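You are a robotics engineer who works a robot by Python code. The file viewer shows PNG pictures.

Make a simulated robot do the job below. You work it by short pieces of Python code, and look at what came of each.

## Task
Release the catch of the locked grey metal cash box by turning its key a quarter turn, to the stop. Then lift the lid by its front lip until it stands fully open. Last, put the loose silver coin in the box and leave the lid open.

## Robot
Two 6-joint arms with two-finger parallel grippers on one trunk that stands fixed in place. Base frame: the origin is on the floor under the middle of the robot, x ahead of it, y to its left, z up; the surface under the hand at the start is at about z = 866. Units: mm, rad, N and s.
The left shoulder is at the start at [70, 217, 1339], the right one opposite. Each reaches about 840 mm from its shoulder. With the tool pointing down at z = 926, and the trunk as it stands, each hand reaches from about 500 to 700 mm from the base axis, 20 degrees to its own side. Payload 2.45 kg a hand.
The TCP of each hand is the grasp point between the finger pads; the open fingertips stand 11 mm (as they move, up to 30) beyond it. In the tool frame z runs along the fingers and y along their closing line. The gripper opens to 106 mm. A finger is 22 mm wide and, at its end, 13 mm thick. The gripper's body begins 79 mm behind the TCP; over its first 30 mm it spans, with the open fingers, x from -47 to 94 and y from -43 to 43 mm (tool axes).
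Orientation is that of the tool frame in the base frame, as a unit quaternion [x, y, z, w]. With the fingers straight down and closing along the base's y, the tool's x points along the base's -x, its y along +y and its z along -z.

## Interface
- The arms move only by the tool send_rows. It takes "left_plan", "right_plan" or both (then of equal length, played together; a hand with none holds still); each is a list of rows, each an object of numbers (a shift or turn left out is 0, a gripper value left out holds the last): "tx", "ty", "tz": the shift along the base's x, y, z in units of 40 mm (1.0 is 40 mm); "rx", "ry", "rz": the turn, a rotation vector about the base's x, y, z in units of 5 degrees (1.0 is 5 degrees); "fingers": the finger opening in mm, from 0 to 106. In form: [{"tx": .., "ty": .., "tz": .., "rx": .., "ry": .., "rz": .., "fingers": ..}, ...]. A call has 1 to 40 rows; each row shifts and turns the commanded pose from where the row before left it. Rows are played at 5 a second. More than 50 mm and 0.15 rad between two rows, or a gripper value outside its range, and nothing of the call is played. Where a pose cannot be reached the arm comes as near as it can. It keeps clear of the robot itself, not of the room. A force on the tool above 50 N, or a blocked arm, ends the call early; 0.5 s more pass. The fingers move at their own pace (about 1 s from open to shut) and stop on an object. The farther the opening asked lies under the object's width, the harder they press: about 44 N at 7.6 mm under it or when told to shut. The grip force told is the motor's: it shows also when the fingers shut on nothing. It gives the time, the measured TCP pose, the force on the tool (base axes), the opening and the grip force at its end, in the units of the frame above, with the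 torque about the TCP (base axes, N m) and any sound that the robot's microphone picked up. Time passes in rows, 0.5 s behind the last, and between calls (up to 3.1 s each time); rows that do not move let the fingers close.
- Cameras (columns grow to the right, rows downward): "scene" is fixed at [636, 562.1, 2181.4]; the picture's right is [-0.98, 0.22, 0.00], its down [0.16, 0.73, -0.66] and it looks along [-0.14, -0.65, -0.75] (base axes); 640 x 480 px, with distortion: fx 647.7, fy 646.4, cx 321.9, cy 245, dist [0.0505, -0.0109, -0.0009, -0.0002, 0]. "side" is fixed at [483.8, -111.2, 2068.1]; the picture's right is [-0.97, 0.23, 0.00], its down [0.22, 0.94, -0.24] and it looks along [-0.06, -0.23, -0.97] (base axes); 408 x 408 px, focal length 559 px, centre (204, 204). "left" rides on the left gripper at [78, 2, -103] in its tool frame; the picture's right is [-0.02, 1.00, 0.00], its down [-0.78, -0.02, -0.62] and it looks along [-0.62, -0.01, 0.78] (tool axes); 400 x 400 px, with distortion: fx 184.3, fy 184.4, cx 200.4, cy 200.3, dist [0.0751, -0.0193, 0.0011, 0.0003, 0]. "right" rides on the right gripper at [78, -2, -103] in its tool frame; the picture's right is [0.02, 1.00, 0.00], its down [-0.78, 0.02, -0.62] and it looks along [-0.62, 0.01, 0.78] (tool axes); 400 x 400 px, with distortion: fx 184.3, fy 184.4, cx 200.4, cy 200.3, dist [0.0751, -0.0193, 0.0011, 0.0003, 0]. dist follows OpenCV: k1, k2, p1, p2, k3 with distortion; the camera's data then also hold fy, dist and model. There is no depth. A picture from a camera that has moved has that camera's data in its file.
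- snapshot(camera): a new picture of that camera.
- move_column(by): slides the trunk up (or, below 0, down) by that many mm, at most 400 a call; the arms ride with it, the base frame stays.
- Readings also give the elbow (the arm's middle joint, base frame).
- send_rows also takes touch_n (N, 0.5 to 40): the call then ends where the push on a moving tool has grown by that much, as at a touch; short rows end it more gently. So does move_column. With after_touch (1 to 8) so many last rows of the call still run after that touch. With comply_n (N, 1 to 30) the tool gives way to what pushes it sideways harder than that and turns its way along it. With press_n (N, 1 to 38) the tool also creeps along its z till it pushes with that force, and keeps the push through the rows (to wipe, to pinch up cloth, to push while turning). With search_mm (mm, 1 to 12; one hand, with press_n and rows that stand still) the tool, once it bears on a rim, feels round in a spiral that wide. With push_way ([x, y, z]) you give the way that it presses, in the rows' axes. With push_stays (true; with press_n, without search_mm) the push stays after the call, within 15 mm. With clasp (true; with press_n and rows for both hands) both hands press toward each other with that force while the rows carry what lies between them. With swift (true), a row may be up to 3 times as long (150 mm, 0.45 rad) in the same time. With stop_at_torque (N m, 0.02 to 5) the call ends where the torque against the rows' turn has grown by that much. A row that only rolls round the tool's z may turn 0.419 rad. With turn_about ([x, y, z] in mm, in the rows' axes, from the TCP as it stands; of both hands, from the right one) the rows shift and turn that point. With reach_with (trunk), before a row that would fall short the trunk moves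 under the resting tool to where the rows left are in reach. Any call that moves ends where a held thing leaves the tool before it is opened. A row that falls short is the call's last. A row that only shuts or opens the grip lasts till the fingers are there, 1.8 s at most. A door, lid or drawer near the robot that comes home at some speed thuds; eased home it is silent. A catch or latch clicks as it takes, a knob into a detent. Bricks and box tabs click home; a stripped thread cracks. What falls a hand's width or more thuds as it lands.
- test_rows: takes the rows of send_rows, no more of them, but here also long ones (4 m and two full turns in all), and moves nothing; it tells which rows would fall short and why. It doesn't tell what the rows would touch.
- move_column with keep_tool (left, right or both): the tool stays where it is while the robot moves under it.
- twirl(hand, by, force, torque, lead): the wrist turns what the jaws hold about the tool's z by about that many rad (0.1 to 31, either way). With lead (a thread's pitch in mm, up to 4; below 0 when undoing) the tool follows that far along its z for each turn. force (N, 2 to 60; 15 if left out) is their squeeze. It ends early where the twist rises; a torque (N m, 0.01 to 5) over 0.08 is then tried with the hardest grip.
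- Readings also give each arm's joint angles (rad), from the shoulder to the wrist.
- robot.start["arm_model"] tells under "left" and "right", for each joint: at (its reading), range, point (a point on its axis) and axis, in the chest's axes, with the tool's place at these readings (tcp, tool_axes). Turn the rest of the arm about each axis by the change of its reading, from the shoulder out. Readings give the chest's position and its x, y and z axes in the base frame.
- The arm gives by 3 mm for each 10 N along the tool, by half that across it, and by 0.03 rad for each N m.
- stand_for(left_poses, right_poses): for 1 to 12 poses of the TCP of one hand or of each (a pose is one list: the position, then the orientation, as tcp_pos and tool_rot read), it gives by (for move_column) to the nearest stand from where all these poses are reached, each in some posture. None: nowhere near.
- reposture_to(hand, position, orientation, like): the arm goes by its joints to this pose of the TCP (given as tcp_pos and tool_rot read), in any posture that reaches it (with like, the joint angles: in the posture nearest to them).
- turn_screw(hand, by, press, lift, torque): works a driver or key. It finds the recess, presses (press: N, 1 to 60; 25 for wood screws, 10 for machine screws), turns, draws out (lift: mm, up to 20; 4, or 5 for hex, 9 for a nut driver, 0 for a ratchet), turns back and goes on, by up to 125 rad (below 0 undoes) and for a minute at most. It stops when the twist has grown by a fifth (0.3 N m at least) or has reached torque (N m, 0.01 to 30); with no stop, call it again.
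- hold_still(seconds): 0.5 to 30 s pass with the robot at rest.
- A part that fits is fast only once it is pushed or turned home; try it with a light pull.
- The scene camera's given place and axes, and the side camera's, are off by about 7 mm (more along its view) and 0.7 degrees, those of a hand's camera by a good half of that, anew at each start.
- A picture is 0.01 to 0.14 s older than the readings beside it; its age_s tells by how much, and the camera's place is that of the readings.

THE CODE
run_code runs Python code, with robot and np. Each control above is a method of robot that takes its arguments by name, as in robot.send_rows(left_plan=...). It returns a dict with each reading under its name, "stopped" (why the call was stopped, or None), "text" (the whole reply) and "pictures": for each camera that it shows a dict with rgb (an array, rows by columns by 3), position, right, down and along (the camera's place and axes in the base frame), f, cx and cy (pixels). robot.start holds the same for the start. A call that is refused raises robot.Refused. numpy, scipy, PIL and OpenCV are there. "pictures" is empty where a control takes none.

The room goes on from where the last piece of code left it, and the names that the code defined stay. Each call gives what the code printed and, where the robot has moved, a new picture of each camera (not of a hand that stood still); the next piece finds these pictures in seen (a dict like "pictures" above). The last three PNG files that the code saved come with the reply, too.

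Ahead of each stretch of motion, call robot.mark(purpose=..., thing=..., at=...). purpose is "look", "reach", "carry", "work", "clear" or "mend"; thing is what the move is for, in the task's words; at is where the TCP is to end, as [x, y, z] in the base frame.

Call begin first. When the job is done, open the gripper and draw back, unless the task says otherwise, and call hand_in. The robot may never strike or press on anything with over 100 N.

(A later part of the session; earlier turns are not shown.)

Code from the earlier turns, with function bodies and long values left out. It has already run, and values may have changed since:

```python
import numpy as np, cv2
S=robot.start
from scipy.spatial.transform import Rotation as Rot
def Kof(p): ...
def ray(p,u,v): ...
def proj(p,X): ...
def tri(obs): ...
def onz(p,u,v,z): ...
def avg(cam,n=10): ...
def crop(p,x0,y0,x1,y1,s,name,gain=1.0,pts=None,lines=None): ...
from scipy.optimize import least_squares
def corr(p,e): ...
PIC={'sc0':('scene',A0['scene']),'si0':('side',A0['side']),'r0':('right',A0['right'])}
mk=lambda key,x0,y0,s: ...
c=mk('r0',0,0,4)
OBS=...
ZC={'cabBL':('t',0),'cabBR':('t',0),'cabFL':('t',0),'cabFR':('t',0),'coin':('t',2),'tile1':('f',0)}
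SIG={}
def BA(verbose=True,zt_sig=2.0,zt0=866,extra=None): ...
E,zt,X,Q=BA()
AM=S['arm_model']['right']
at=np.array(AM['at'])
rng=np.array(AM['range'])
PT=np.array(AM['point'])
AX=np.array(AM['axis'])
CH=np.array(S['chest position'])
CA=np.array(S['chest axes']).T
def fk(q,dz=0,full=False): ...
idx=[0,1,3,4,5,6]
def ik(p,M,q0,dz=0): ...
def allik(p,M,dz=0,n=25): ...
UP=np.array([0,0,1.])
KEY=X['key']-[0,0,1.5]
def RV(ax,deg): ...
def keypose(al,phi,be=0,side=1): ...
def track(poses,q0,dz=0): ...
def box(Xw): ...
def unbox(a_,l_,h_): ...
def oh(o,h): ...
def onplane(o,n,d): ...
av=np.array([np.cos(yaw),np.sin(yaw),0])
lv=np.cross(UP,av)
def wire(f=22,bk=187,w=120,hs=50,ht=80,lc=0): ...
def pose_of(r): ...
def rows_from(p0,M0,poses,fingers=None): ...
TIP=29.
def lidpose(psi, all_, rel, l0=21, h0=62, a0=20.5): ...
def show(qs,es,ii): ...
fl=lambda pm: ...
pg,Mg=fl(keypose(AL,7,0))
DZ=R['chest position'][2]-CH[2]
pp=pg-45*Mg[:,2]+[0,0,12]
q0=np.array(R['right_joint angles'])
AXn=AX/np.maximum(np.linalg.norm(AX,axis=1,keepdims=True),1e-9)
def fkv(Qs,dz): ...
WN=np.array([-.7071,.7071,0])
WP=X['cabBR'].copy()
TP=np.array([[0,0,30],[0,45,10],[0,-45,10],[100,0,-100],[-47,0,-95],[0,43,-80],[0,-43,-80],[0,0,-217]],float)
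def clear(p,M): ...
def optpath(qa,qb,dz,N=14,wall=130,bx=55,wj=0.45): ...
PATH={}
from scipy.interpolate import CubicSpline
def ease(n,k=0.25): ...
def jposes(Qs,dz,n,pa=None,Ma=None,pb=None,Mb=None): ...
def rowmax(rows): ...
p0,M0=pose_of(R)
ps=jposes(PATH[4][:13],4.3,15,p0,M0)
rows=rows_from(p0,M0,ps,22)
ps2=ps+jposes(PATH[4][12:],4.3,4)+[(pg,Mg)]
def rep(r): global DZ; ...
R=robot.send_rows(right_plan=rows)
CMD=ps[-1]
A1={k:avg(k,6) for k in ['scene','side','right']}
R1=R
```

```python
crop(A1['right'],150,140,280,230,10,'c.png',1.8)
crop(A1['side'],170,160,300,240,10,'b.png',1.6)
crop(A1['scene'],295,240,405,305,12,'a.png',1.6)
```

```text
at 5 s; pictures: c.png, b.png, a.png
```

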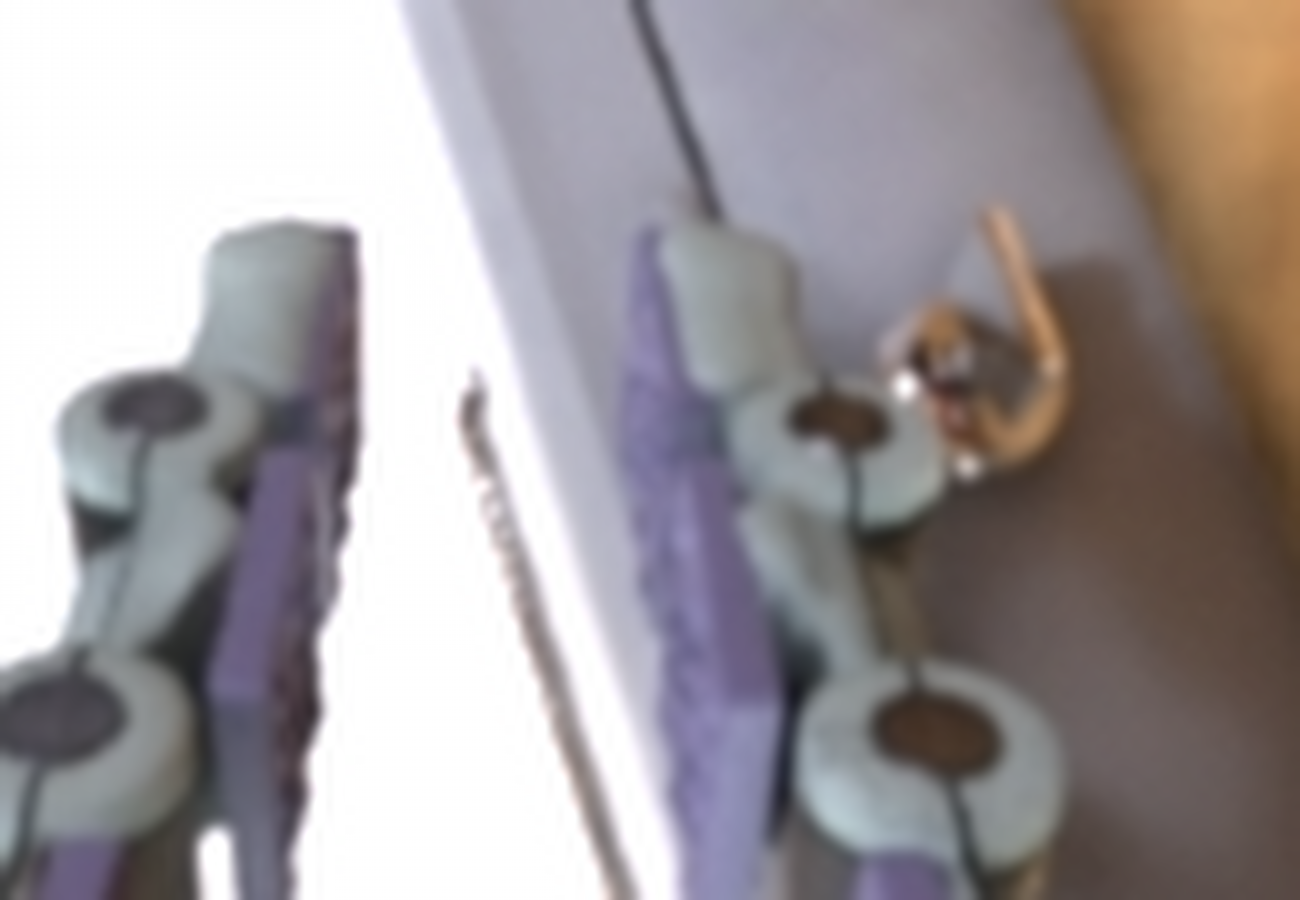

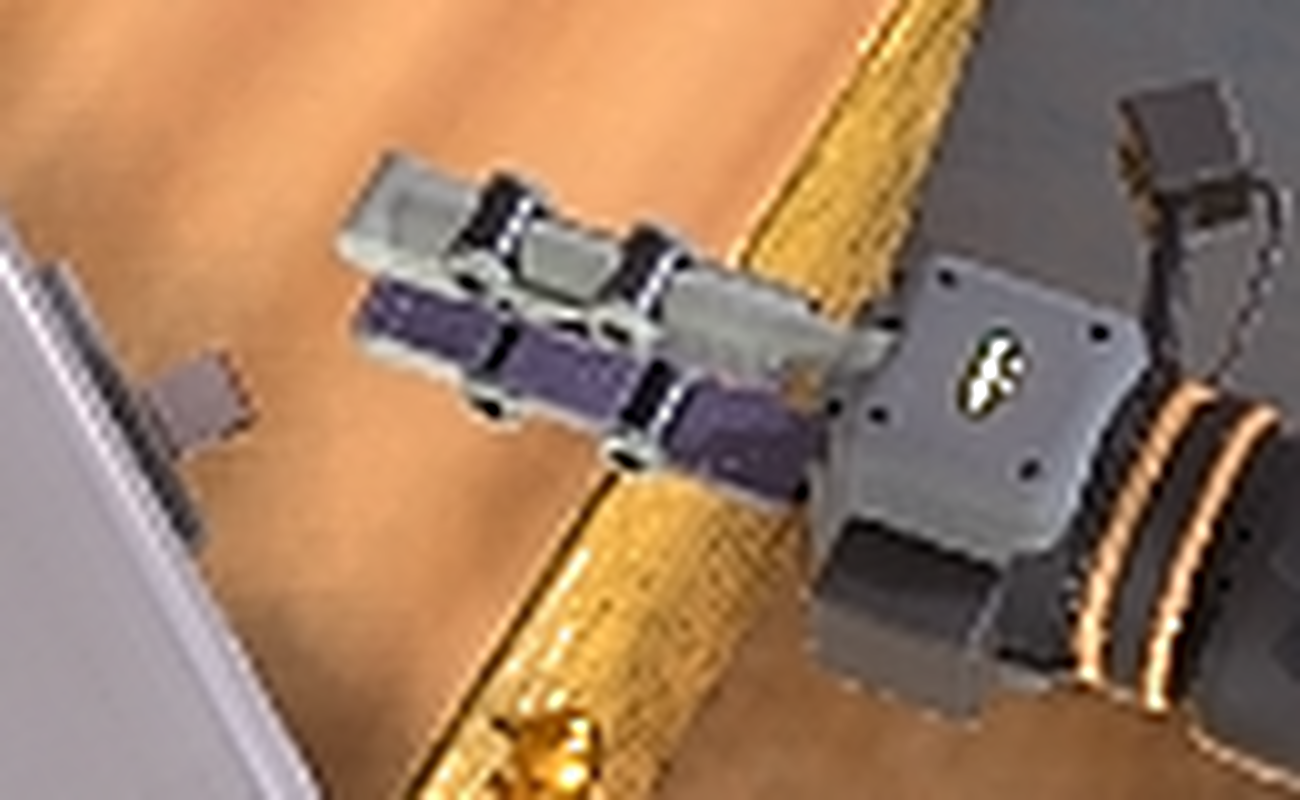

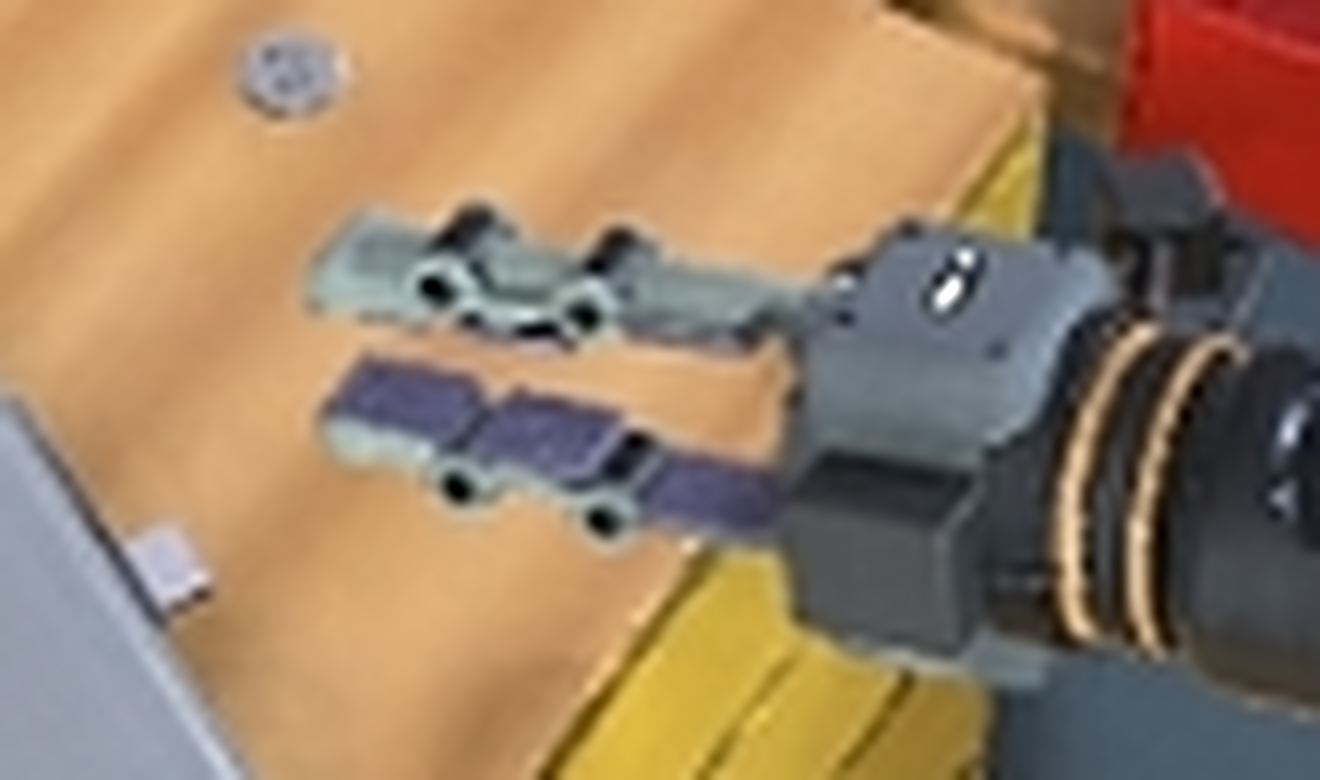

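```python
PIC.update({'sc1':('scene',A1['scene']),'si1':('side',A1['side']),'r1':('right',A1['right'])})
ST={'0':S,'1':R1}
c4=mk('r1',150,140,10);b4=mk('si1',170,160,10);a4=mk('sc1',295,240,12);c5=mk('r1',0,0,3)
TO=[('t',1,-1,c4(357,230)),('t',1,1,c4(642,229)),('d',1,-1,c4(155,407)),('d',1,1,c4(839,421)),('m',1,-1,c4(62,719)),('m',1,1,c4(937,732)),
('t',1,-1,c(510,692)),('t',1,1,c(1087,704)),('d',1,-1,c(359,785)),('d',1,1,c(1231,803)),('m',1,-1,c(218,955)),('m',1,1,c(1363,974)),
('d',-1,-1,a4(438,289)),('m',-1,-1,a4(586,315)),('d',-1,1,a4(459,488)),('m',-1,1,a4(605,520)),
('d',-1,1,b4(488,406)),('m',-1,1,b4(625,459)),('d',-1,-1,b4(478,277)),('m',-1,-1,b4(614,329))]
KO=[((-9,-9,0),c4(995,205),.7),((-9,9,0),c4(1055,368),1.5)]   # key bow points relative to its middle
LO=[('cabBL','cabBR',c5(623,5)),('cabBL','cabBR',c5(652,285))]
PAR={'xd':(12,3),'yd':(10,5),'zd':(30,8),'xm':(12,3),'ym':(10,5),'zm':(60,10),'z0':(11,.7),'z1':(29,3),'xt':(11,.7)}
def BA2(verbose=True,zt0=866,zt_sig=3):
    names=list(OBS); cams=['scene','side','right'];pn=list(PAR);npar=len(pn)
    X0=[tri([(PIC[k][1],u,v) for k,u,v in OBS[n]])[0] for n in names]
    x0=np.r_[np.zeros(18),866,[PAR[k][0] for k in pn],np.ravel(X0)]
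    def res(x,det=False):
        E={c_:x[6*i:6*i+6] for i,c_ in enumerate(cams)}; zt=x[18]; Pm=dict(zip(pn,x[19:19+npar])); X=dict(zip(names,x[19+npar:].reshape(-1,3)))
        Q={k:corr(p,E[c_]) for k,(c_,p) in PIC.items()}
        r=[];D={}
        for n,Xi in X.items():
            D[n]=[]
            for k,u,v in OBS[n]:
                d=proj(Q[k],Xi)[0]-[u,v]; r+=list(d/SIG.get(n,0.5)); D[n].append(np.linalg.norm(d))
            if n in ZC: r.append((Xi[2]-(zt if ZC[n][0]=='t' else 0)-ZC[n][1])/0.5)
        D['tool']=[];D['keyc']=[];D['line']=[]
        for kind,sx,sy,(k,u,v) in TO:
            st=ST[k[-1]];p,M=pose_of(st);w=st['right_grip_width']/2;z=Pm['z'+k[-1]]
            t=[sx*Pm['xt'],sy*w,z] if kind=='t' else [sx*Pm['x'+kind],sy*(w+Pm['y'+kind]),z-Pm['z'+kind]]
            d=proj(Q[k],p+M@t)[0]-[u,v];r+=list(d/(.8 if kind=='t' else .35));D['tool'].append(np.linalg.norm(d))
        for t,(k,u,v),sg in KO:
            d=proj(Q[k],X['key']+t[0]*av+t[1]*lv+(t[2]-.8)*UP)[0]-[u,v];r+=list(d/sg);D['keyc'].append(np.linalg.norm(d))
        for n1,n2,(k,u,v) in LO:
            o,rr=ray(Q[k],u,v);nn=np.cross(X[n1]-o,X[n2]-o);d=rr@nn/np.linalg.norm(nn)*Q[k]['f'];r.append(d/.5);D['line'].append(d)
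        for c_ in cams: r+=list(E[c_]/((0.55 if c_=='right' else 1)*np.array([4,4,7,.4,.4,.4])))
        r+=[(Pm[k]-PAR[k][0])/PAR[k][1] for k in pn]
        r.append((zt-zt0)/zt_sig)
        return (E,zt,X,D,Q,Pm) if det else np.array(r)
    s=least_squares(res,x0,loss='soft_l1',f_scale=2,x_scale='jac',max_nfev=40)
    E,zt,X,D,Q,Pm=res(s.x,True)
    if verbose:
        print(E,zt,{k:round(float(v),1) for k,v in Pm.items()})
        for n in D: print(n,X.get(n),np.array(D[n]))
    return E,zt,X,Q,Pm
SIG.update(hR=1.5,hL=1.5)
E,zt,X,Q,Pm=BA2()
for k in '01':
    p,M=pose_of(ST[k]);pc=PIC['r'+k][1];print(M.T@(pc['position']-p),M.T@pc['along'])
```

```text
{'scene': array([-0.56,  0.12,  9.64, -0.16,  0.12,  0.58]), 'side': array([-0.56, -1.67,  4.14, -0.17, -0.33, -0.14]), 'right': array([-0.13,  0.29, -9.17, -0.49,  0.27, -0.27])} 865.102749841251 {'xd': 11.3, 'yd': 12.8, 'zd': 30.6, 'xm': 11.1, 'ym': 13.6, 'zm': 62.4, 'z0': 8.5, 'z1': 30.9, 'xt': 10.1}
coin [ 389.56 -564.37  867.09] [0.28 0.07 0.17]
cabBL [ 798.53 -385.74  865.15] [0.27 0.22 0.37]
cabBR [ 442.74 -742.68  865.22] [0.39 0.27 0.19]
cabFL [ 576.62 -170.49  864.95] [0.16 0.28 0.7 ]
cabFR [ 226.6  -525.32  865.08] [0.19 0.13]
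key [ 452.32 -409.56  899.59] [0.35 0.09 0.24]
hR [ 565.55 -432.33  950.6 ] [0.31 0.26 0.18]
hL [ 539.43 -329.07  949.77] [0.19 0.12 0.23]
lipR [ 474.62 -439.37  926.94] [0.63 0.19 0.51]
lipL [ 457.72 -373.58  926.36] [0.01 0.01]
knob [ 387.77 -332.74  809.72] [0.07 0.99 0.76]
trayA [ 199.88 -540.55  871.12] [0.02 0.02]
trayB [  62.17 -400.31  879.37] [0.14 0.12]
trayC [  27.45 -709.88  878.49] [0.27 0.22]
deskBL [ 402.39 -768.88  820.01] [0.41 0.35]
deskFL [ -11.21 -362.96  814.84] [0.23 0.2 ]
tile1 [ 152.23 -250.34    0.  ] [0.21 0.19]
scr1 [ 193.98 -148.51  251.84] [0.12 0.1 ]
scr2 [ 172.03 -170.85  252.38] [0.06 0.05]
tool None [0.91 1.32 0.23 0.38 0.52 0.84 0.96 0.67 0.19 0.35 0.38 0.58 0.1  0.17 0.05 0.16 0.24 0.29 0.79 0.08]
keyc None [0.28 0.87]
line None [-0.33 -0.04]
[  76.11   -1.76 -104.04] [-0.62  0.02  0.78]
[  76.67   -1.11 -101.51] [-0.62  0.01  0.78]
at 5 s; pictures: none, as the robot has not moved
```

```python
KEY=X['key']-[0,0,1.0];TIP=30.
q=np.array(R['right_joint angles']);p,M=pose_of(R);print(fk(q,DZ)[0],p)
for dz in [20,40,60,80]:
    q,e=ik(p,M,q,dz);print(dz,q,e)
for dz in [50,75,100]:
  for al in [45,48,52]:
    qs,es=track([fl(keypose(al,ph,0)) for ph in range(5,106,5)],[-0.56,0.42,0,1.63,-2.11,-0.54,1.0],dz)
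    print(dz,'key',al,'min|q6| %.2f'%np.abs(qs[:,5]).min(),'max dq',np.abs(np.diff(qs,axis=0)).max(0));show(qs,es,[0,6,12,17,20])
```

```text
[ 387.28 -400.09  961.71] [ 389.1 -400.4  961.7]
20 [-0.67  0.29  0.    1.99 -1.3  -0.75  0.39] 5.829208218125431e-14
40 [-0.64  0.26  0.    1.92 -1.38 -0.72  0.46] 2.9671108304474113e-13
60 [-0.61  0.23  0.    1.84 -1.46 -0.7   0.54] 3.765764040319257e-13
80 [-0.58  0.21  0.    1.75 -1.54 -0.69  0.62] 7.689603365402848e-13
50 key 45 min|q6| 0.33 max dq [0.04 0.07 0.   0.07 0.3  0.08 0.21]
    -0.39  0.20  1.40 -2.09 -0.67  0.95 | -0.51  0.39  1.74 -0.99 -0.46  0.43 | -0.56  0.75  1.82  0.04 -0.43  0.21 | -0.54  0.97  1.69  1.24 -0.34 -0.42 | -0.45  0.97  1.53  1.86 -0.52 -0.84 err 0.000
50 key 48 min|q6| 0.41 max dq [0.04 0.07 0.   0.08 0.26 0.08 0.17]
    -0.37  0.17  1.40 -2.03 -0.70  0.87 | -0.50  0.36  1.75 -0.92 -0.51  0.32 | -0.54  0.75  1.84  0.09 -0.51  0.16 | -0.52  0.98  1.71  1.15 -0.41 -0.32 | -0.43  0.97  1.54  1.75 -0.58 -0.73 err 0.000
50 key 52 min|q6| 0.52 max dq [0.04 0.07 0.   0.08 0.22 0.07 0.14]
    -0.35  0.13  1.39 -1.97 -0.74  0.79 | -0.47  0.32  1.77 -0.85 -0.59  0.22 | -0.51  0.73  1.86  0.13 -0.63  0.11 | -0.48  0.98  1.72  1.08 -0.52 -0.24 | -0.39  0.97  1.54  1.63 -0.66 -0.62 err 0.000
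75 key 45 min|q6| 0.34 max dq [0.04 0.06 0.   0.08 0.27 0.08 0.17]
    -0.33  0.18  1.26 -2.20 -0.71  1.06 | -0.47  0.34  1.63 -1.14 -0.41  0.55 | -0.51  0.66  1.73  0.08 -0.37  0.07 | -0.47  0.85  1.61  1.29 -0.38 -0.59 | -0.38  0.86  1.44  1.80 -0.58 -0.90 err 0.000
75 key 48 min|q6| 0.43 max dq [0.04 0.06 0.   0.08 0.24 0.08 0.14]
    -0.31  0.15  1.26 -2.14 -0.73  0.99 | -0.46  0.32  1.65 -1.04 -0.46  0.42 | -0.50  0.65  1.76  0.10 -0.46  0.05 | -0.46  0.86  1.62  1.18 -0.45 -0.48 | -0.36  0.87  1.45  1.70 -0.63 -0.80 err 0.000
75 key 52 min|q6| 0.54 max dq [0.04 0.06 0.   0.09 0.21 0.07 0.12]
    -0.29  0.12  1.25 -2.07 -0.77  0.90 | -0.44  0.28  1.67 -0.96 -0.54  0.30 | -0.47  0.64  1.78  0.12 -0.58  0.01 | -0.42  0.86  1.64  1.09 -0.55 -0.38 | -0.33  0.87  1.45  1.58 -0.71 -0.69 err 0.000
100 key 45 min|q6| 0.32 max dq [0.04 0.05 0.   0.09 0.26 0.09 0.15]
    -0.26  0.16  1.10 -2.30 -0.76  1.17 | -0.43  0.31  1.52 -1.33 -0.37  0.71 | -0.47  0.58  1.64  0.13 -0.32 -0.05 | -0.41  0.75  1.51  1.34 -0.41 -0.75 | -0.32  0.77  1.34  1.78 -0.62 -0.99 err 0.000
100 key 48 min|q6| 0.40 max dq [0.04 0.05 0.   0.1  0.24 0.09 0.13]
    -0.25  0.14  1.10 -2.23 -0.78  1.10 | -0.42  0.28  1.54 -1.20 -0.42  0.56 | -0.45  0.58  1.66  0.12 -0.41 -0.05 | -0.40  0.76  1.53  1.22 -0.47 -0.62 | -0.30  0.78  1.35  1.67 -0.67 -0.89 err 0.000
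100 key 52 min|q6| 0.49 max dq [0.04 0.06 0.   0.1  0.23 0.09 0.13]
    -0.22  0.11  1.10 -2.16 -0.82  1.01 | -0.40  0.25  1.56 -1.09 -0.49  0.41 | -0.43  0.56  1.69  0.12 -0.53 -0.06 | -0.37  0.76  1.55  1.10 -0.56 -0.50 | -0.27  0.78  1.36  1.56 -0.73 -0.78 err 0.000
at 5 s; pictures: none, as the robot has not moved
```

```python
AL=50
pg,Mg=fl(keypose(AL,7,0))
robot.mark(purpose='reach',thing='key of the cash box',at=[float(v) for v in pg])
R=robot.move_column(by=72,keep_tool='right');rep(R)
def lin(pa,Ma,pb,Mb,n,e=True):
    w=Rot.from_matrix(Mb@Ma.T).as_rotvec();s=ease(n) if e else np.arange(1,n+1)/n
    return [(pa+(pb-pa)*t,Rot.from_rotvec(w*t).as_matrix()@Ma) for t in s]
p0,M0=pose_of(R)
if abs(DZ-75)<8 and np.linalg.norm(p0-pose_of(R1)[0])<8:
    pp=pg-32*Mg[:,2]+[0,0,2]
    ps=lin(p0,M0,pp,Mg,6);rows=rows_from(p0,M0,ps,16);print(rowmax(rows))
    t=robot.test_rows(right_plan=rows)['text'];print(t)
    if t.startswith('every'):
        R=robot.send_rows(right_plan=rows);rep(R);CMD=ps[-1];print(CMD[0],np.degrees(Rot.from_matrix(pose_of(R)[1]@CMD[1].T).as_rotvec()))
        A2={k:avg(k,6) for k in ['scene','side','right']};R2=R
        crop(A2['right'],140,110,260,220,10,'c.png',1.6)
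```

```text
clock: 7.0
right_tcp_pos: [388.0, -400.5, 960.9]
right_tool_rot: [-0.259, 0.733, -0.526, 0.345]
right_contact_force: [-0.4, 0.5, -0.7]
right_torque: [0.01, 0.01, 0.01]
right_grip_width: 22.1
right_grasp_force: 0.1
right_joint angles: [-0.592, 0.211, 0.0, 1.773, -1.532, -0.689, 0.607]
right_elbow: [-70.6, -279.9, 1157.0]
trunk travel left (down, up): [-888.0, 52.0]
chest position: [2.1, 0.9, 1414.1]
stopped: None | tcp in box frame [-59.74  25.5   95.8 ] tip [-41.83   2.26  89.54] dz 75.2
(np.float64(12.696309655371579), np.float64(0.04257751011709292))
every row is in reach
clock: 8.7
right_tcp_pos: [408.8, -379.0, 905.6]
right_tool_rot: [-0.318, 0.666, -0.584, 0.337]
right_contact_force: [0.1, -0.5, 0.7]
right_torque: [0.02, 0.02, 0.01]
right_grip_width: 16.3
right_grasp_force: 0.1
right_joint angles: [-0.408, 0.103, 0.0, 1.384, -2.079, -0.738, 0.908]
right_elbow: [-19.1, -247.7, 1134.7]
right joints allow a turn about the tool's z of: [2.094, -3.84]
trunk travel left (down, up): [-888.0, 52.0]
chest position: [2.4, 1.0, 1414.1]
stopped: None | tcp in box frame [-34.06  40.84  40.5 ] tip [-14.69  18.09  37.79] dz 75.2
[ 408.11 -378.96  905.63] [-0.15 -0.13  0.2 ]
at 9 s; pictures: scene, right, left, side, c.png
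```

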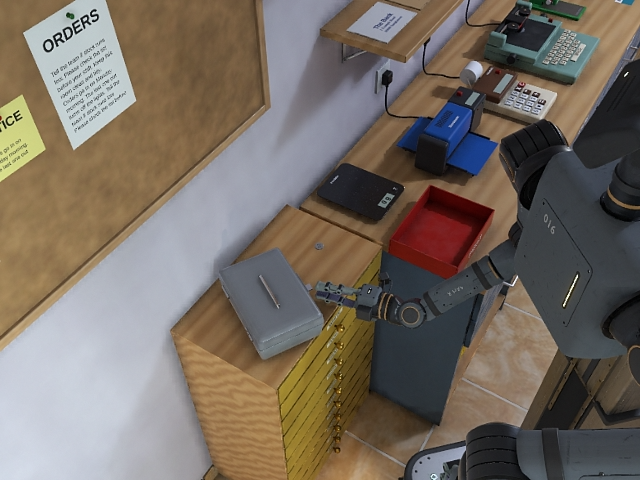

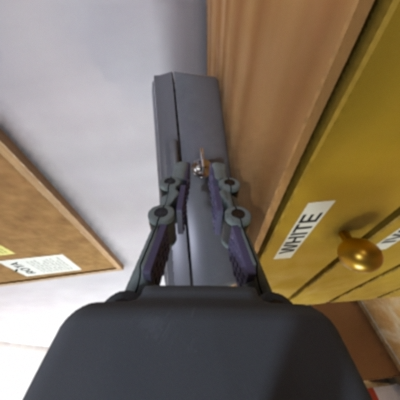

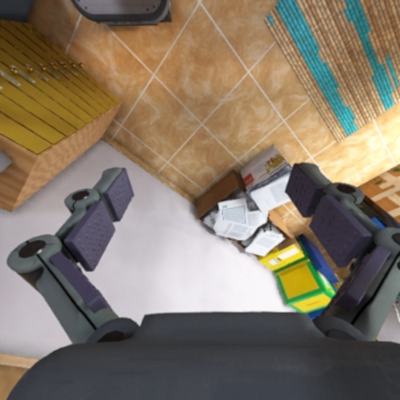

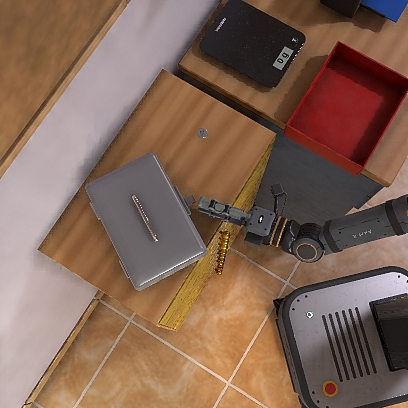

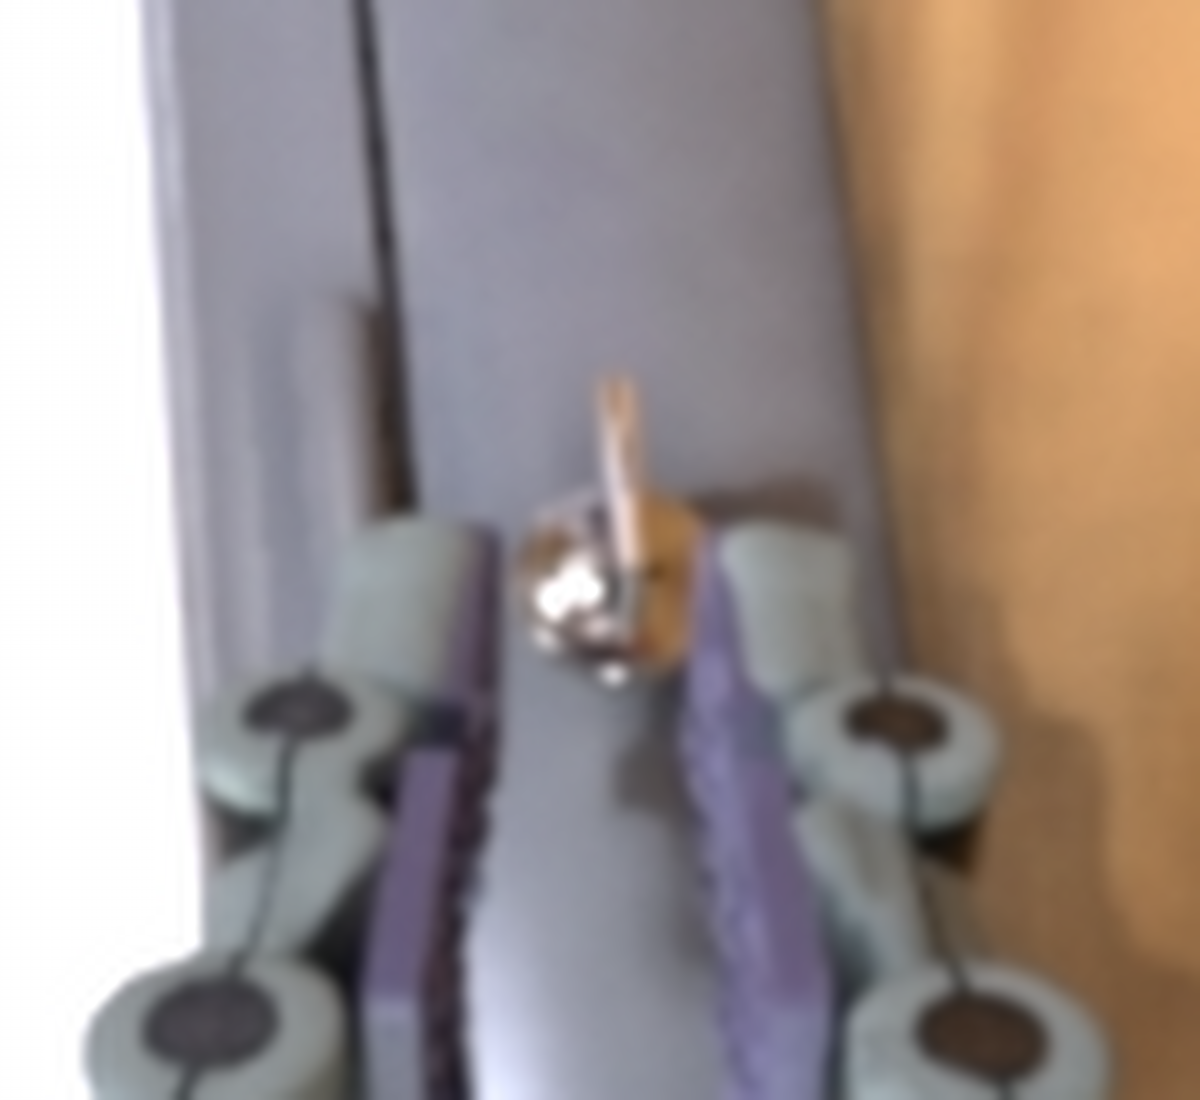

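```python
PIC.update({'sc2':('scene',A2['scene']),'si2':('side',A2['side']),'r2':('right',A2['right'])});ST['2']=R2
c6=mk('r2',140,110,10);PAR['z2']=(29,3)
TO+=[('t',1,-1,c6(497,530)),('t',1,1,c6(704,530)),('d',1,-1,c6(298,710)),('d',1,1,c6(895,722)),('m',1,-1,c6(210,1022)),('m',1,1,c6(982,1033))]
KO+=[((-9,-9,0),c6(616,374),.4),((-9,9,0),c6(630,562),.7)]
E,zt,X,Q,Pm=BA2()
KEY=X['key']-[0,0,.8]
print('collar',onplane(c6(612,578),av,17),'seam',onplane(c6(362,10),av,22),onplane(c6(408,490),av,22))
print('lip',[onplane(c6(*q),av,14.3) for q in [(290,305),(362,305),(305,480),(378,480)]])
print('lid top',onplane(c6(150,100),av,28),onplane(c6(180,100),av,23))
def stretch(p,x0,y0,x1,y1,s,name,lo,hi):
    q=dict(p);q['rgbf']=(p['rgbf']-lo)*255/(hi-lo);crop(q,x0,y0,x1,y1,s,name)
stretch(A2['right'],145,120,215,185,16,'c.png',50,140)
crop(Q['si2'],170,170,260,240,12,'b.png',1.6,lines=[[KEY+i*9*av+j*9*lv for i,j in [(-1,-1),(-1,1),(1,1),(1,-1),(-1,-1)]]])
crop(Q['r2'],120,50,300,300,5,'a.png',1.5,lines=wire(22,187,123,56,81)+[[KEY+i*9*av+j*9*lv for i,j in [(-1,-1),(-1,1),(1,1),(1,-1),(-1,-1)]]])
```

```text
{'scene': array([-0.76,  0.21,  9.03, -0.18,  0.12,  0.63]), 'side': array([-0.21, -0.99,  3.96, -0.17, -0.35, -0.08]), 'right': array([-0.01, -0.3 , -9.43, -0.56,  0.26, -0.24])} 864.8612524536882 {'xd': 12.0, 'yd': 12.6, 'zd': 31.0, 'xm': 11.9, 'ym': 13.4, 'zm': 62.7, 'z0': 8.7, 'z1': 31.0, 'xt': 10.4, 'z2': 27.9}
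coin [ 389.62 -564.04  866.83] [0.31 0.04 0.2 ]
cabBL [ 798.98 -385.66  864.92] [0.27 0.22 0.42]
cabBR [ 442.67 -742.46  864.97] [0.36 0.25 0.14]
cabFL [ 577.11 -170.12  864.71] [0.13 0.29 0.7 ]
cabFR [ 226.75 -524.68  864.84] [0.17 0.11]
key [ 452.66 -408.76  899.32] [0.48 0.16 0.19]
hR [ 565.8  -432.11  950.25] [0.33 0.3  0.2 ]
hL [ 539.74 -328.76  949.46] [0.19 0.08 0.23]
lipR [ 474.82 -439.12  926.45] [0.65 0.24 0.52]
lipL [ 458.   -373.24  925.55] [0.01 0.01]
knob [ 388.06 -332.32  809.27] [0.05 1.01 0.77]
trayA [ 200.07 -539.77  871.1 ] [0.03 0.02]
trayB [  62.53 -399.36  879.41] [0.15 0.13]
trayC [  27.55 -708.89  878.5 ] [0.29 0.23]
deskBL [ 402.37 -768.94  819.32] [0.41 0.35]
deskFL [ -10.78 -361.96  814.84] [0.25 0.22]
tile1 [ 153.36 -249.73    0.  ] [0.25 0.22]
scr1 [ 194.89 -147.9   251.44] [0.13 0.11]
scr2 [ 172.92 -170.22  251.92] [0.08 0.06]
tool None [0.68 1.49 0.26 0.67 0.44 1.2  0.82 0.91 0.06 0.2  0.26 0.45 0.15 0.18 0.14 0.22 0.28 0.31 0.79 0.1  0.71 0.55 0.16 0.45 0.19 0.32]
keyc None [1.23 0.27 0.27 0.79]
line None [-0.32 -0.05]
collar [17.    1.08 34.28] seam [ 22.   -70.81  55.39] [ 22.   -12.94  55.17]
lip [array([ 14.3 , -31.36,  65.48]), array([ 14.3 , -30.73,  57.89]), array([ 14.3 , -11.59,  65.42]), array([ 14.3 , -10.92,  57.83])]
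lid top [ 28.   -65.74  81.02] [ 23.   -62.    76.79]
at 9 s; pictures: c.png, b.png, a.png
```

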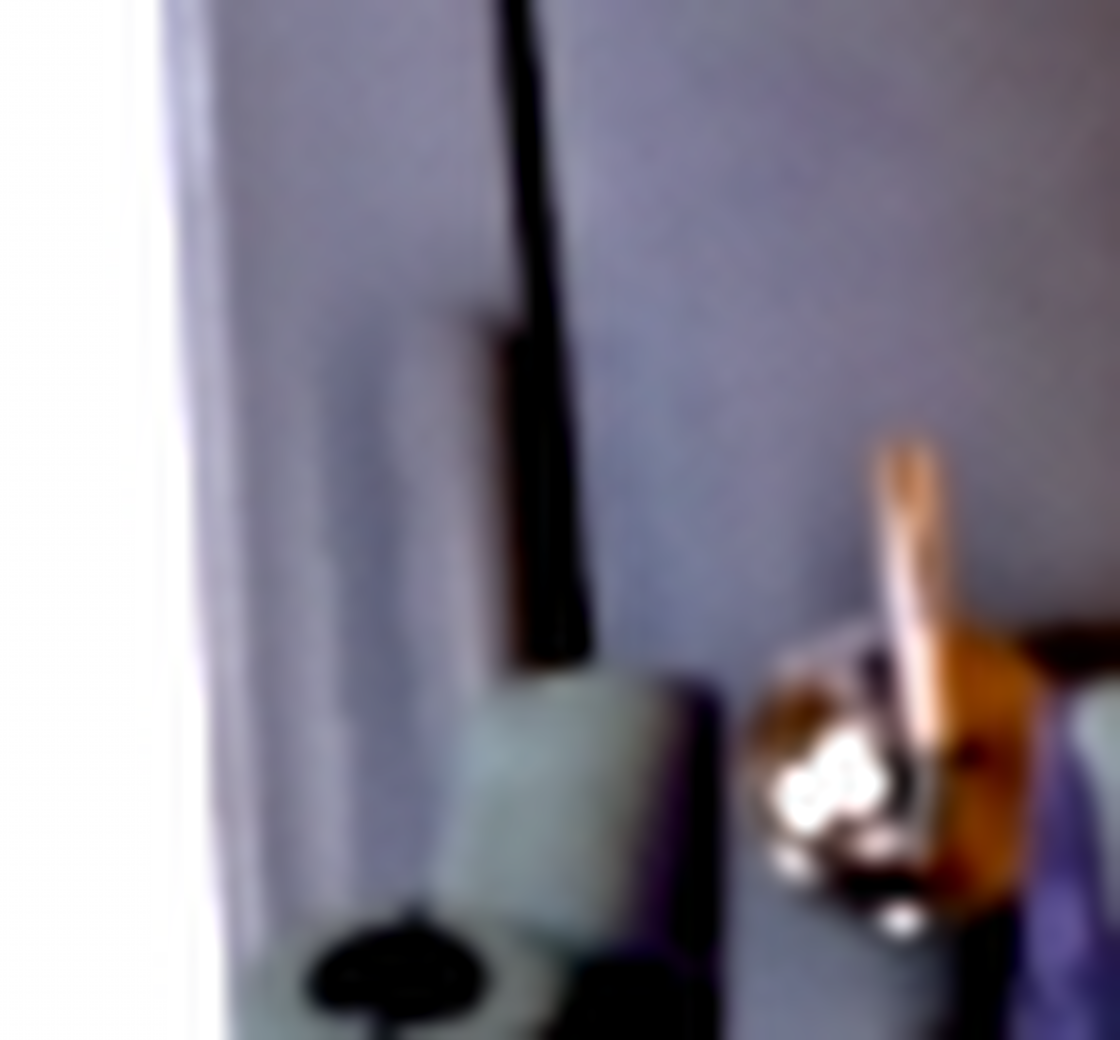

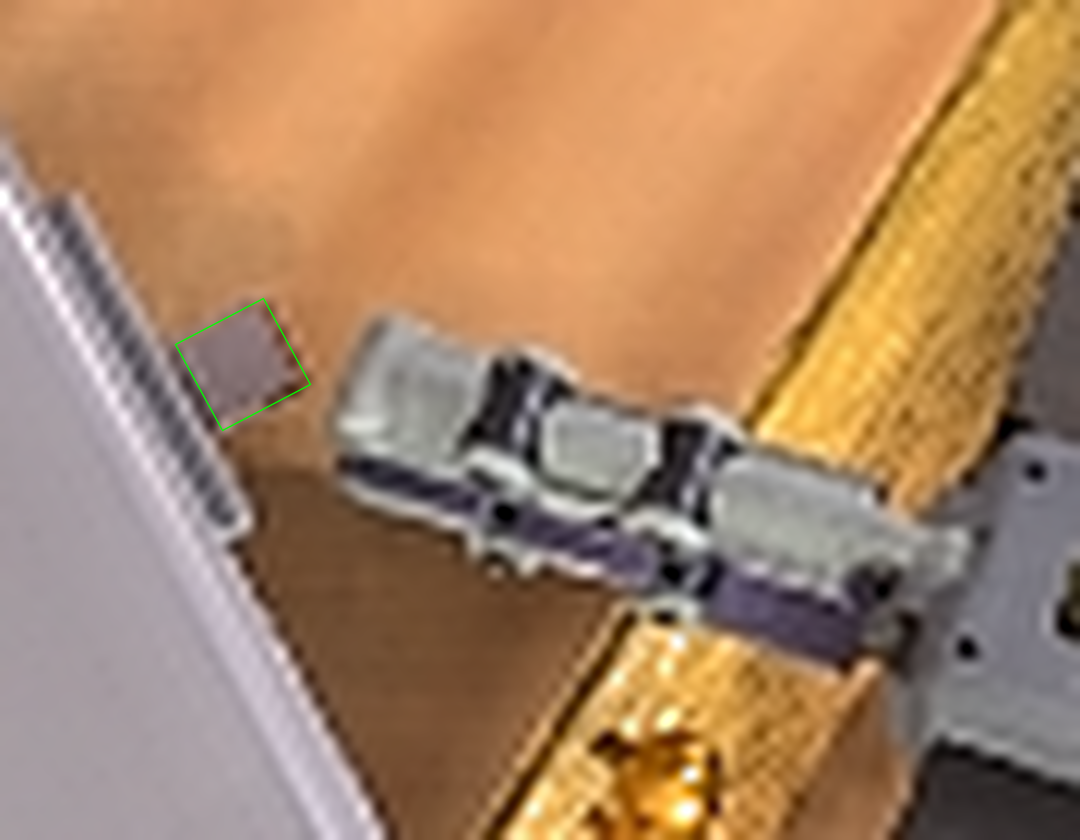

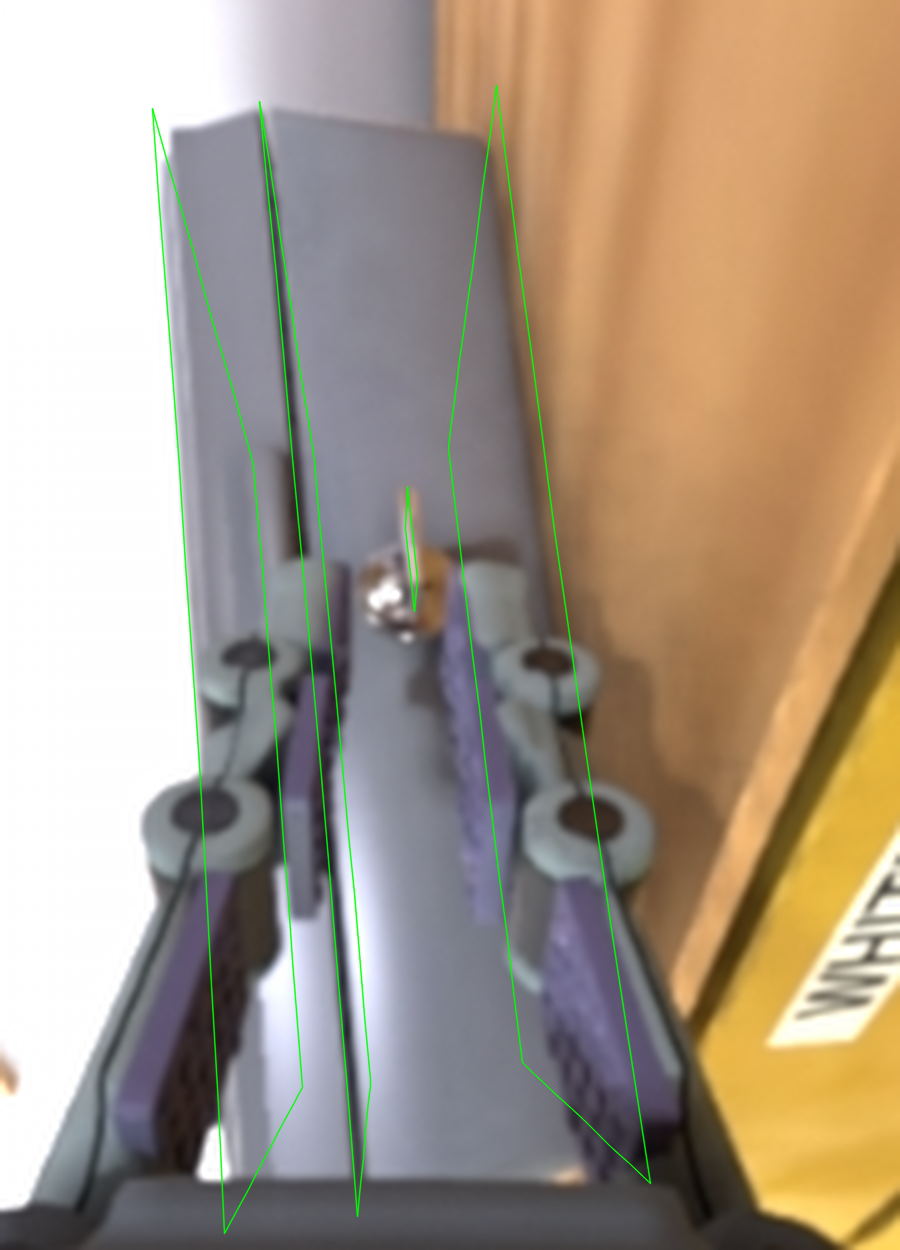

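```python
def keypose(al,phi,be=0,side=1,back=24):
    M=np.stack([side*lv,side*UP,av],1)
    M=RV(av,phi)@RV(UP,-side*al)@RV(lv,be)@M
    return KEY-back*M[:,2],M
p,M=pose_of(R2);print('cam in tool',M.T@(A2['right']['position']-p),'fk',fk(R2['right_joint angles'],DZ)[0],p)
pcam=A2['right']['position']-M@np.array([78,-2,-103.])
pnow=(p+pcam+CMD[0])/3;print(pcam,pnow)
Mnow=Rot.from_matrix([M,CMD[1]]).mean().as_matrix()
KEY=KEY-[0,0,.3]
pg,Mg=fl(keypose(AL,7,0))
robot.mark(purpose='reach',thing='key of the cash box',at=[float(v) for v in pg])
ps=lin(pnow,Mnow,pg,Mg,5)
R=robot.send_rows(right_plan=rows_from(pnow,Mnow,ps,16),touch_n=6);rep(R);CMD=ps[-1];print(CMD[0])
if R['stopped'] is None:
    R=robot.send_rows(right_plan=[{'fingers':0},{},{}]);rep(R)
A3={k:avg(k,4) for k in ['side','right']};R3=R
crop(A3['right'],150,110,250,220,9,'c.png',1.6)
crop(A3['side'],170,170,260,240,10,'b.png',1.6)
```

```text
cam in tool [  75.74   -1.43 -103.73] fk [ 408.56 -378.81  907.  ] [ 408.8 -379.   905.6]
[ 409.48 -376.67  905.28] [ 408.8  -378.21  905.5 ]
clock: 10.6
right_tcp_pos: [432.5, -396.2, 900.8]
right_tool_rot: [-0.318, 0.667, -0.585, 0.335]
right_contact_force: [-0.1, 0.7, -1.0]
right_torque: [0.01, -0.02, -0.01]
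right_grip_width: 16.5
right_grasp_force: 0.1
right_joint angles: [-0.325, 0.138, 0.0, 1.297, -2.059, -0.724, 0.923]
right_elbow: [3.5, -254.7, 1127.7]
right joints allow a turn about the tool's z of: [2.094, -3.84]
trunk travel left (down, up): [-888.0, 52.0]
chest position: [2.6, 1.0, 1414.1]
stopped: None | tcp in box frame [-16.19  17.38  35.94] tip [ 3.09 -5.44 33.19] dz 75.2
[ 433.01 -395.16  900.46]
clock: 11.9
right_tcp_pos: [432.4, -396.5, 900.9]
right_tool_rot: [-0.323, 0.66, -0.592, 0.331]
right_contact_force: [-0.3, -0.3, -0.2]
right_mean force: [0.19, 0.05, 0.19]
right_torque: [-0.84, 0.08, 0.04]
right_grip_width: 3.9
right_grasp_force: 41.9
right_joint angles: [-0.321, 0.136, 0.0, 1.286, -2.079, -0.737, 0.918]
right_elbow: [3.6, -259.0, 1125.6]
right joints allow a turn about the tool's z of: [2.094, -3.84]
trunk travel left (down, up): [-888.0, 52.0]
chest position: [2.0, 0.1, 1413.7]
stopped: None | tcp in box frame [-16.36  17.12  36.04] tip [ 2.94 -5.73 33.64] dz 74.8
at 12 s; pictures: scene, right, side, c.png, b.png
```

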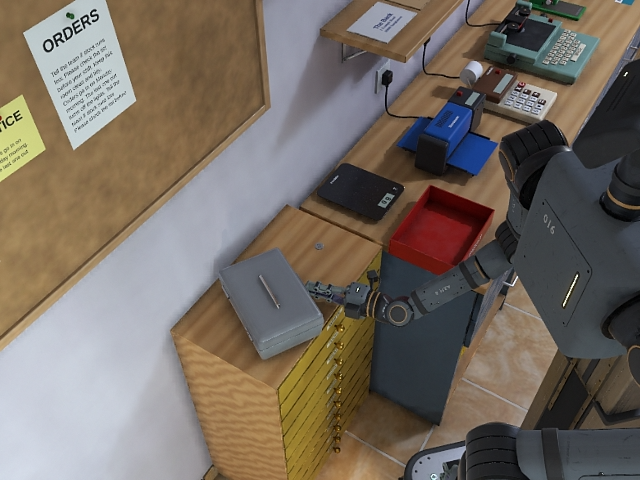

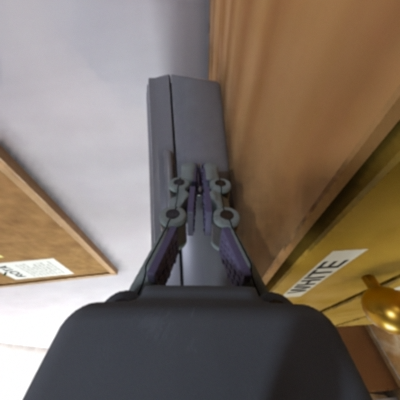

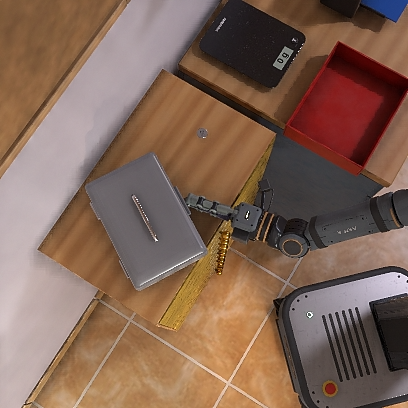

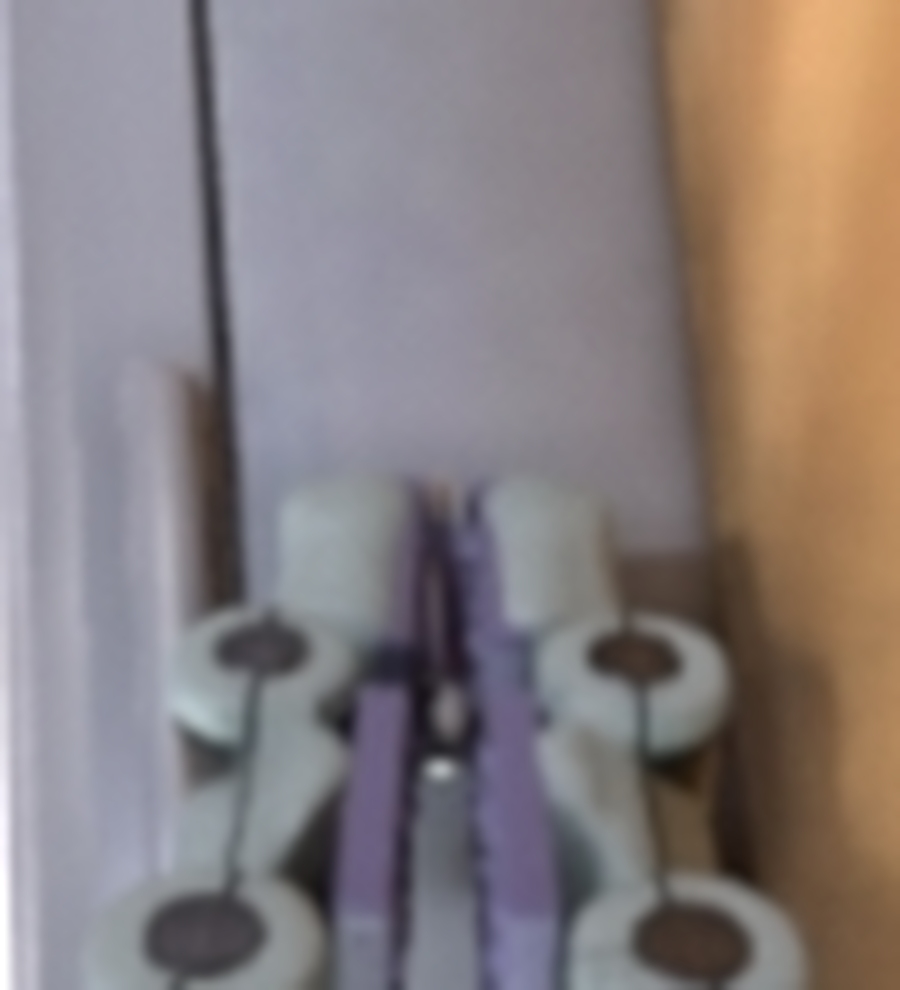

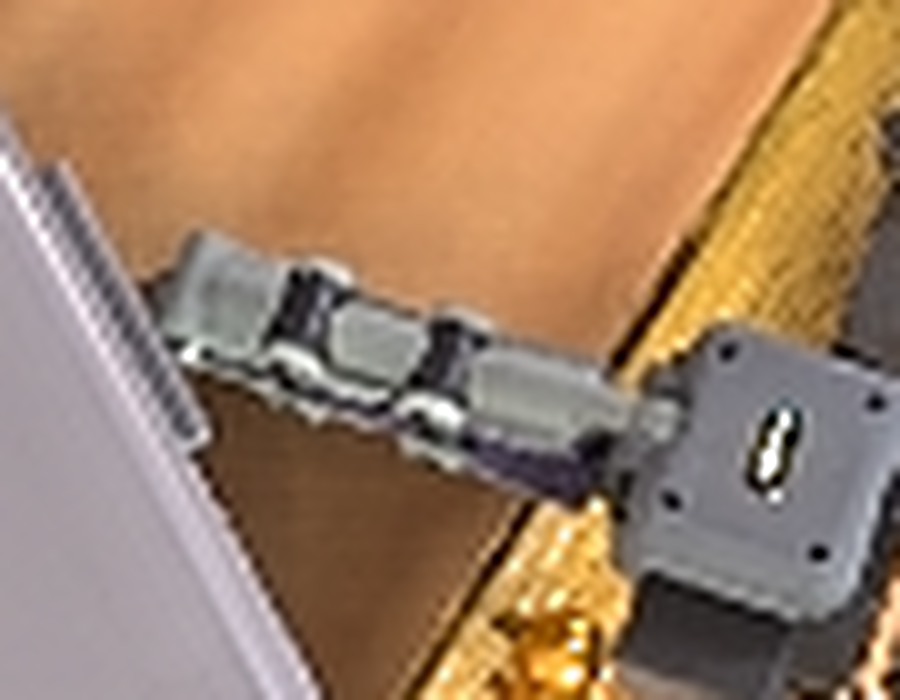

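```python
PH0=100
n=16;s=ease(n);ps=[];fg=[]
for t in s:
    ph=7+(PH0-7)*t;p,M=fl(keypose(AL,ph,0));ps.append((p-av*7*np.sin(np.pi*t),M));fg.append(18 if ph<20 else 34)
rows=rows_from(*CMD,ps,fg);print(rowmax(rows))
back=[fl(keypose(AL,ph,0)) for ph in np.linspace(PH0,4,20)[1:]]
t=robot.test_rows(right_plan=rows_from(*CMD,ps+back))['text'];print(t)
if t.startswith('every'):
    robot.mark(purpose='mend',thing='key of the cash box',at=[float(v) for v in ps[-1][0]])
    R=robot.send_rows(right_plan=[{'fingers':18}]+rows);rep(R);CMD=ps[-1];print(CMD[0],np.degrees(Rot.from_matrix(pose_of(R)[1]@CMD[1].T).as_rotvec()))
    A4={k:avg(k,4) for k in ['side','right','scene']};R4=R
    crop(A4['right'],140,110,260,220,9,'c.png',1.6)
    crop(A4['side'],160,160,250,230,10,'b.png',1.6)
```

```text
(np.float64(2.666843246678157), np.float64(0.12680907846521325))
every row is in reach
clock: 16.0
right_tcp_pos: [438.2, -416.7, 917.4]
right_tool_rot: [-0.095, 0.932, 0.122, 0.327]
right_contact_force: [0.4, -0.8, 0.5]
right_torque: [0.02, -0.03, -0.02]
right_grip_width: 33.9
right_grasp_force: 0.1
right_joint angles: [-0.401, 0.892, 0.0, 1.536, 1.503, -0.579, -0.646]
right_elbow: [22.0, -448.0, 1230.5]
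right joints allow a turn about the tool's z of: [3.665, -2.269]
trunk travel left (down, up): [-888.0, 52.0]
chest position: [2.9, -0.7, 1413.7]
stopped: None | tcp in box frame [-16.02  -3.9   52.54] tip [ 3.23 -0.09 29.85] dz 74.8
[ 438.59 -415.86  916.32] [-0.48 -0.06  0.02]
at 16 s; pictures: scene, right, side, c.png, b.png
```

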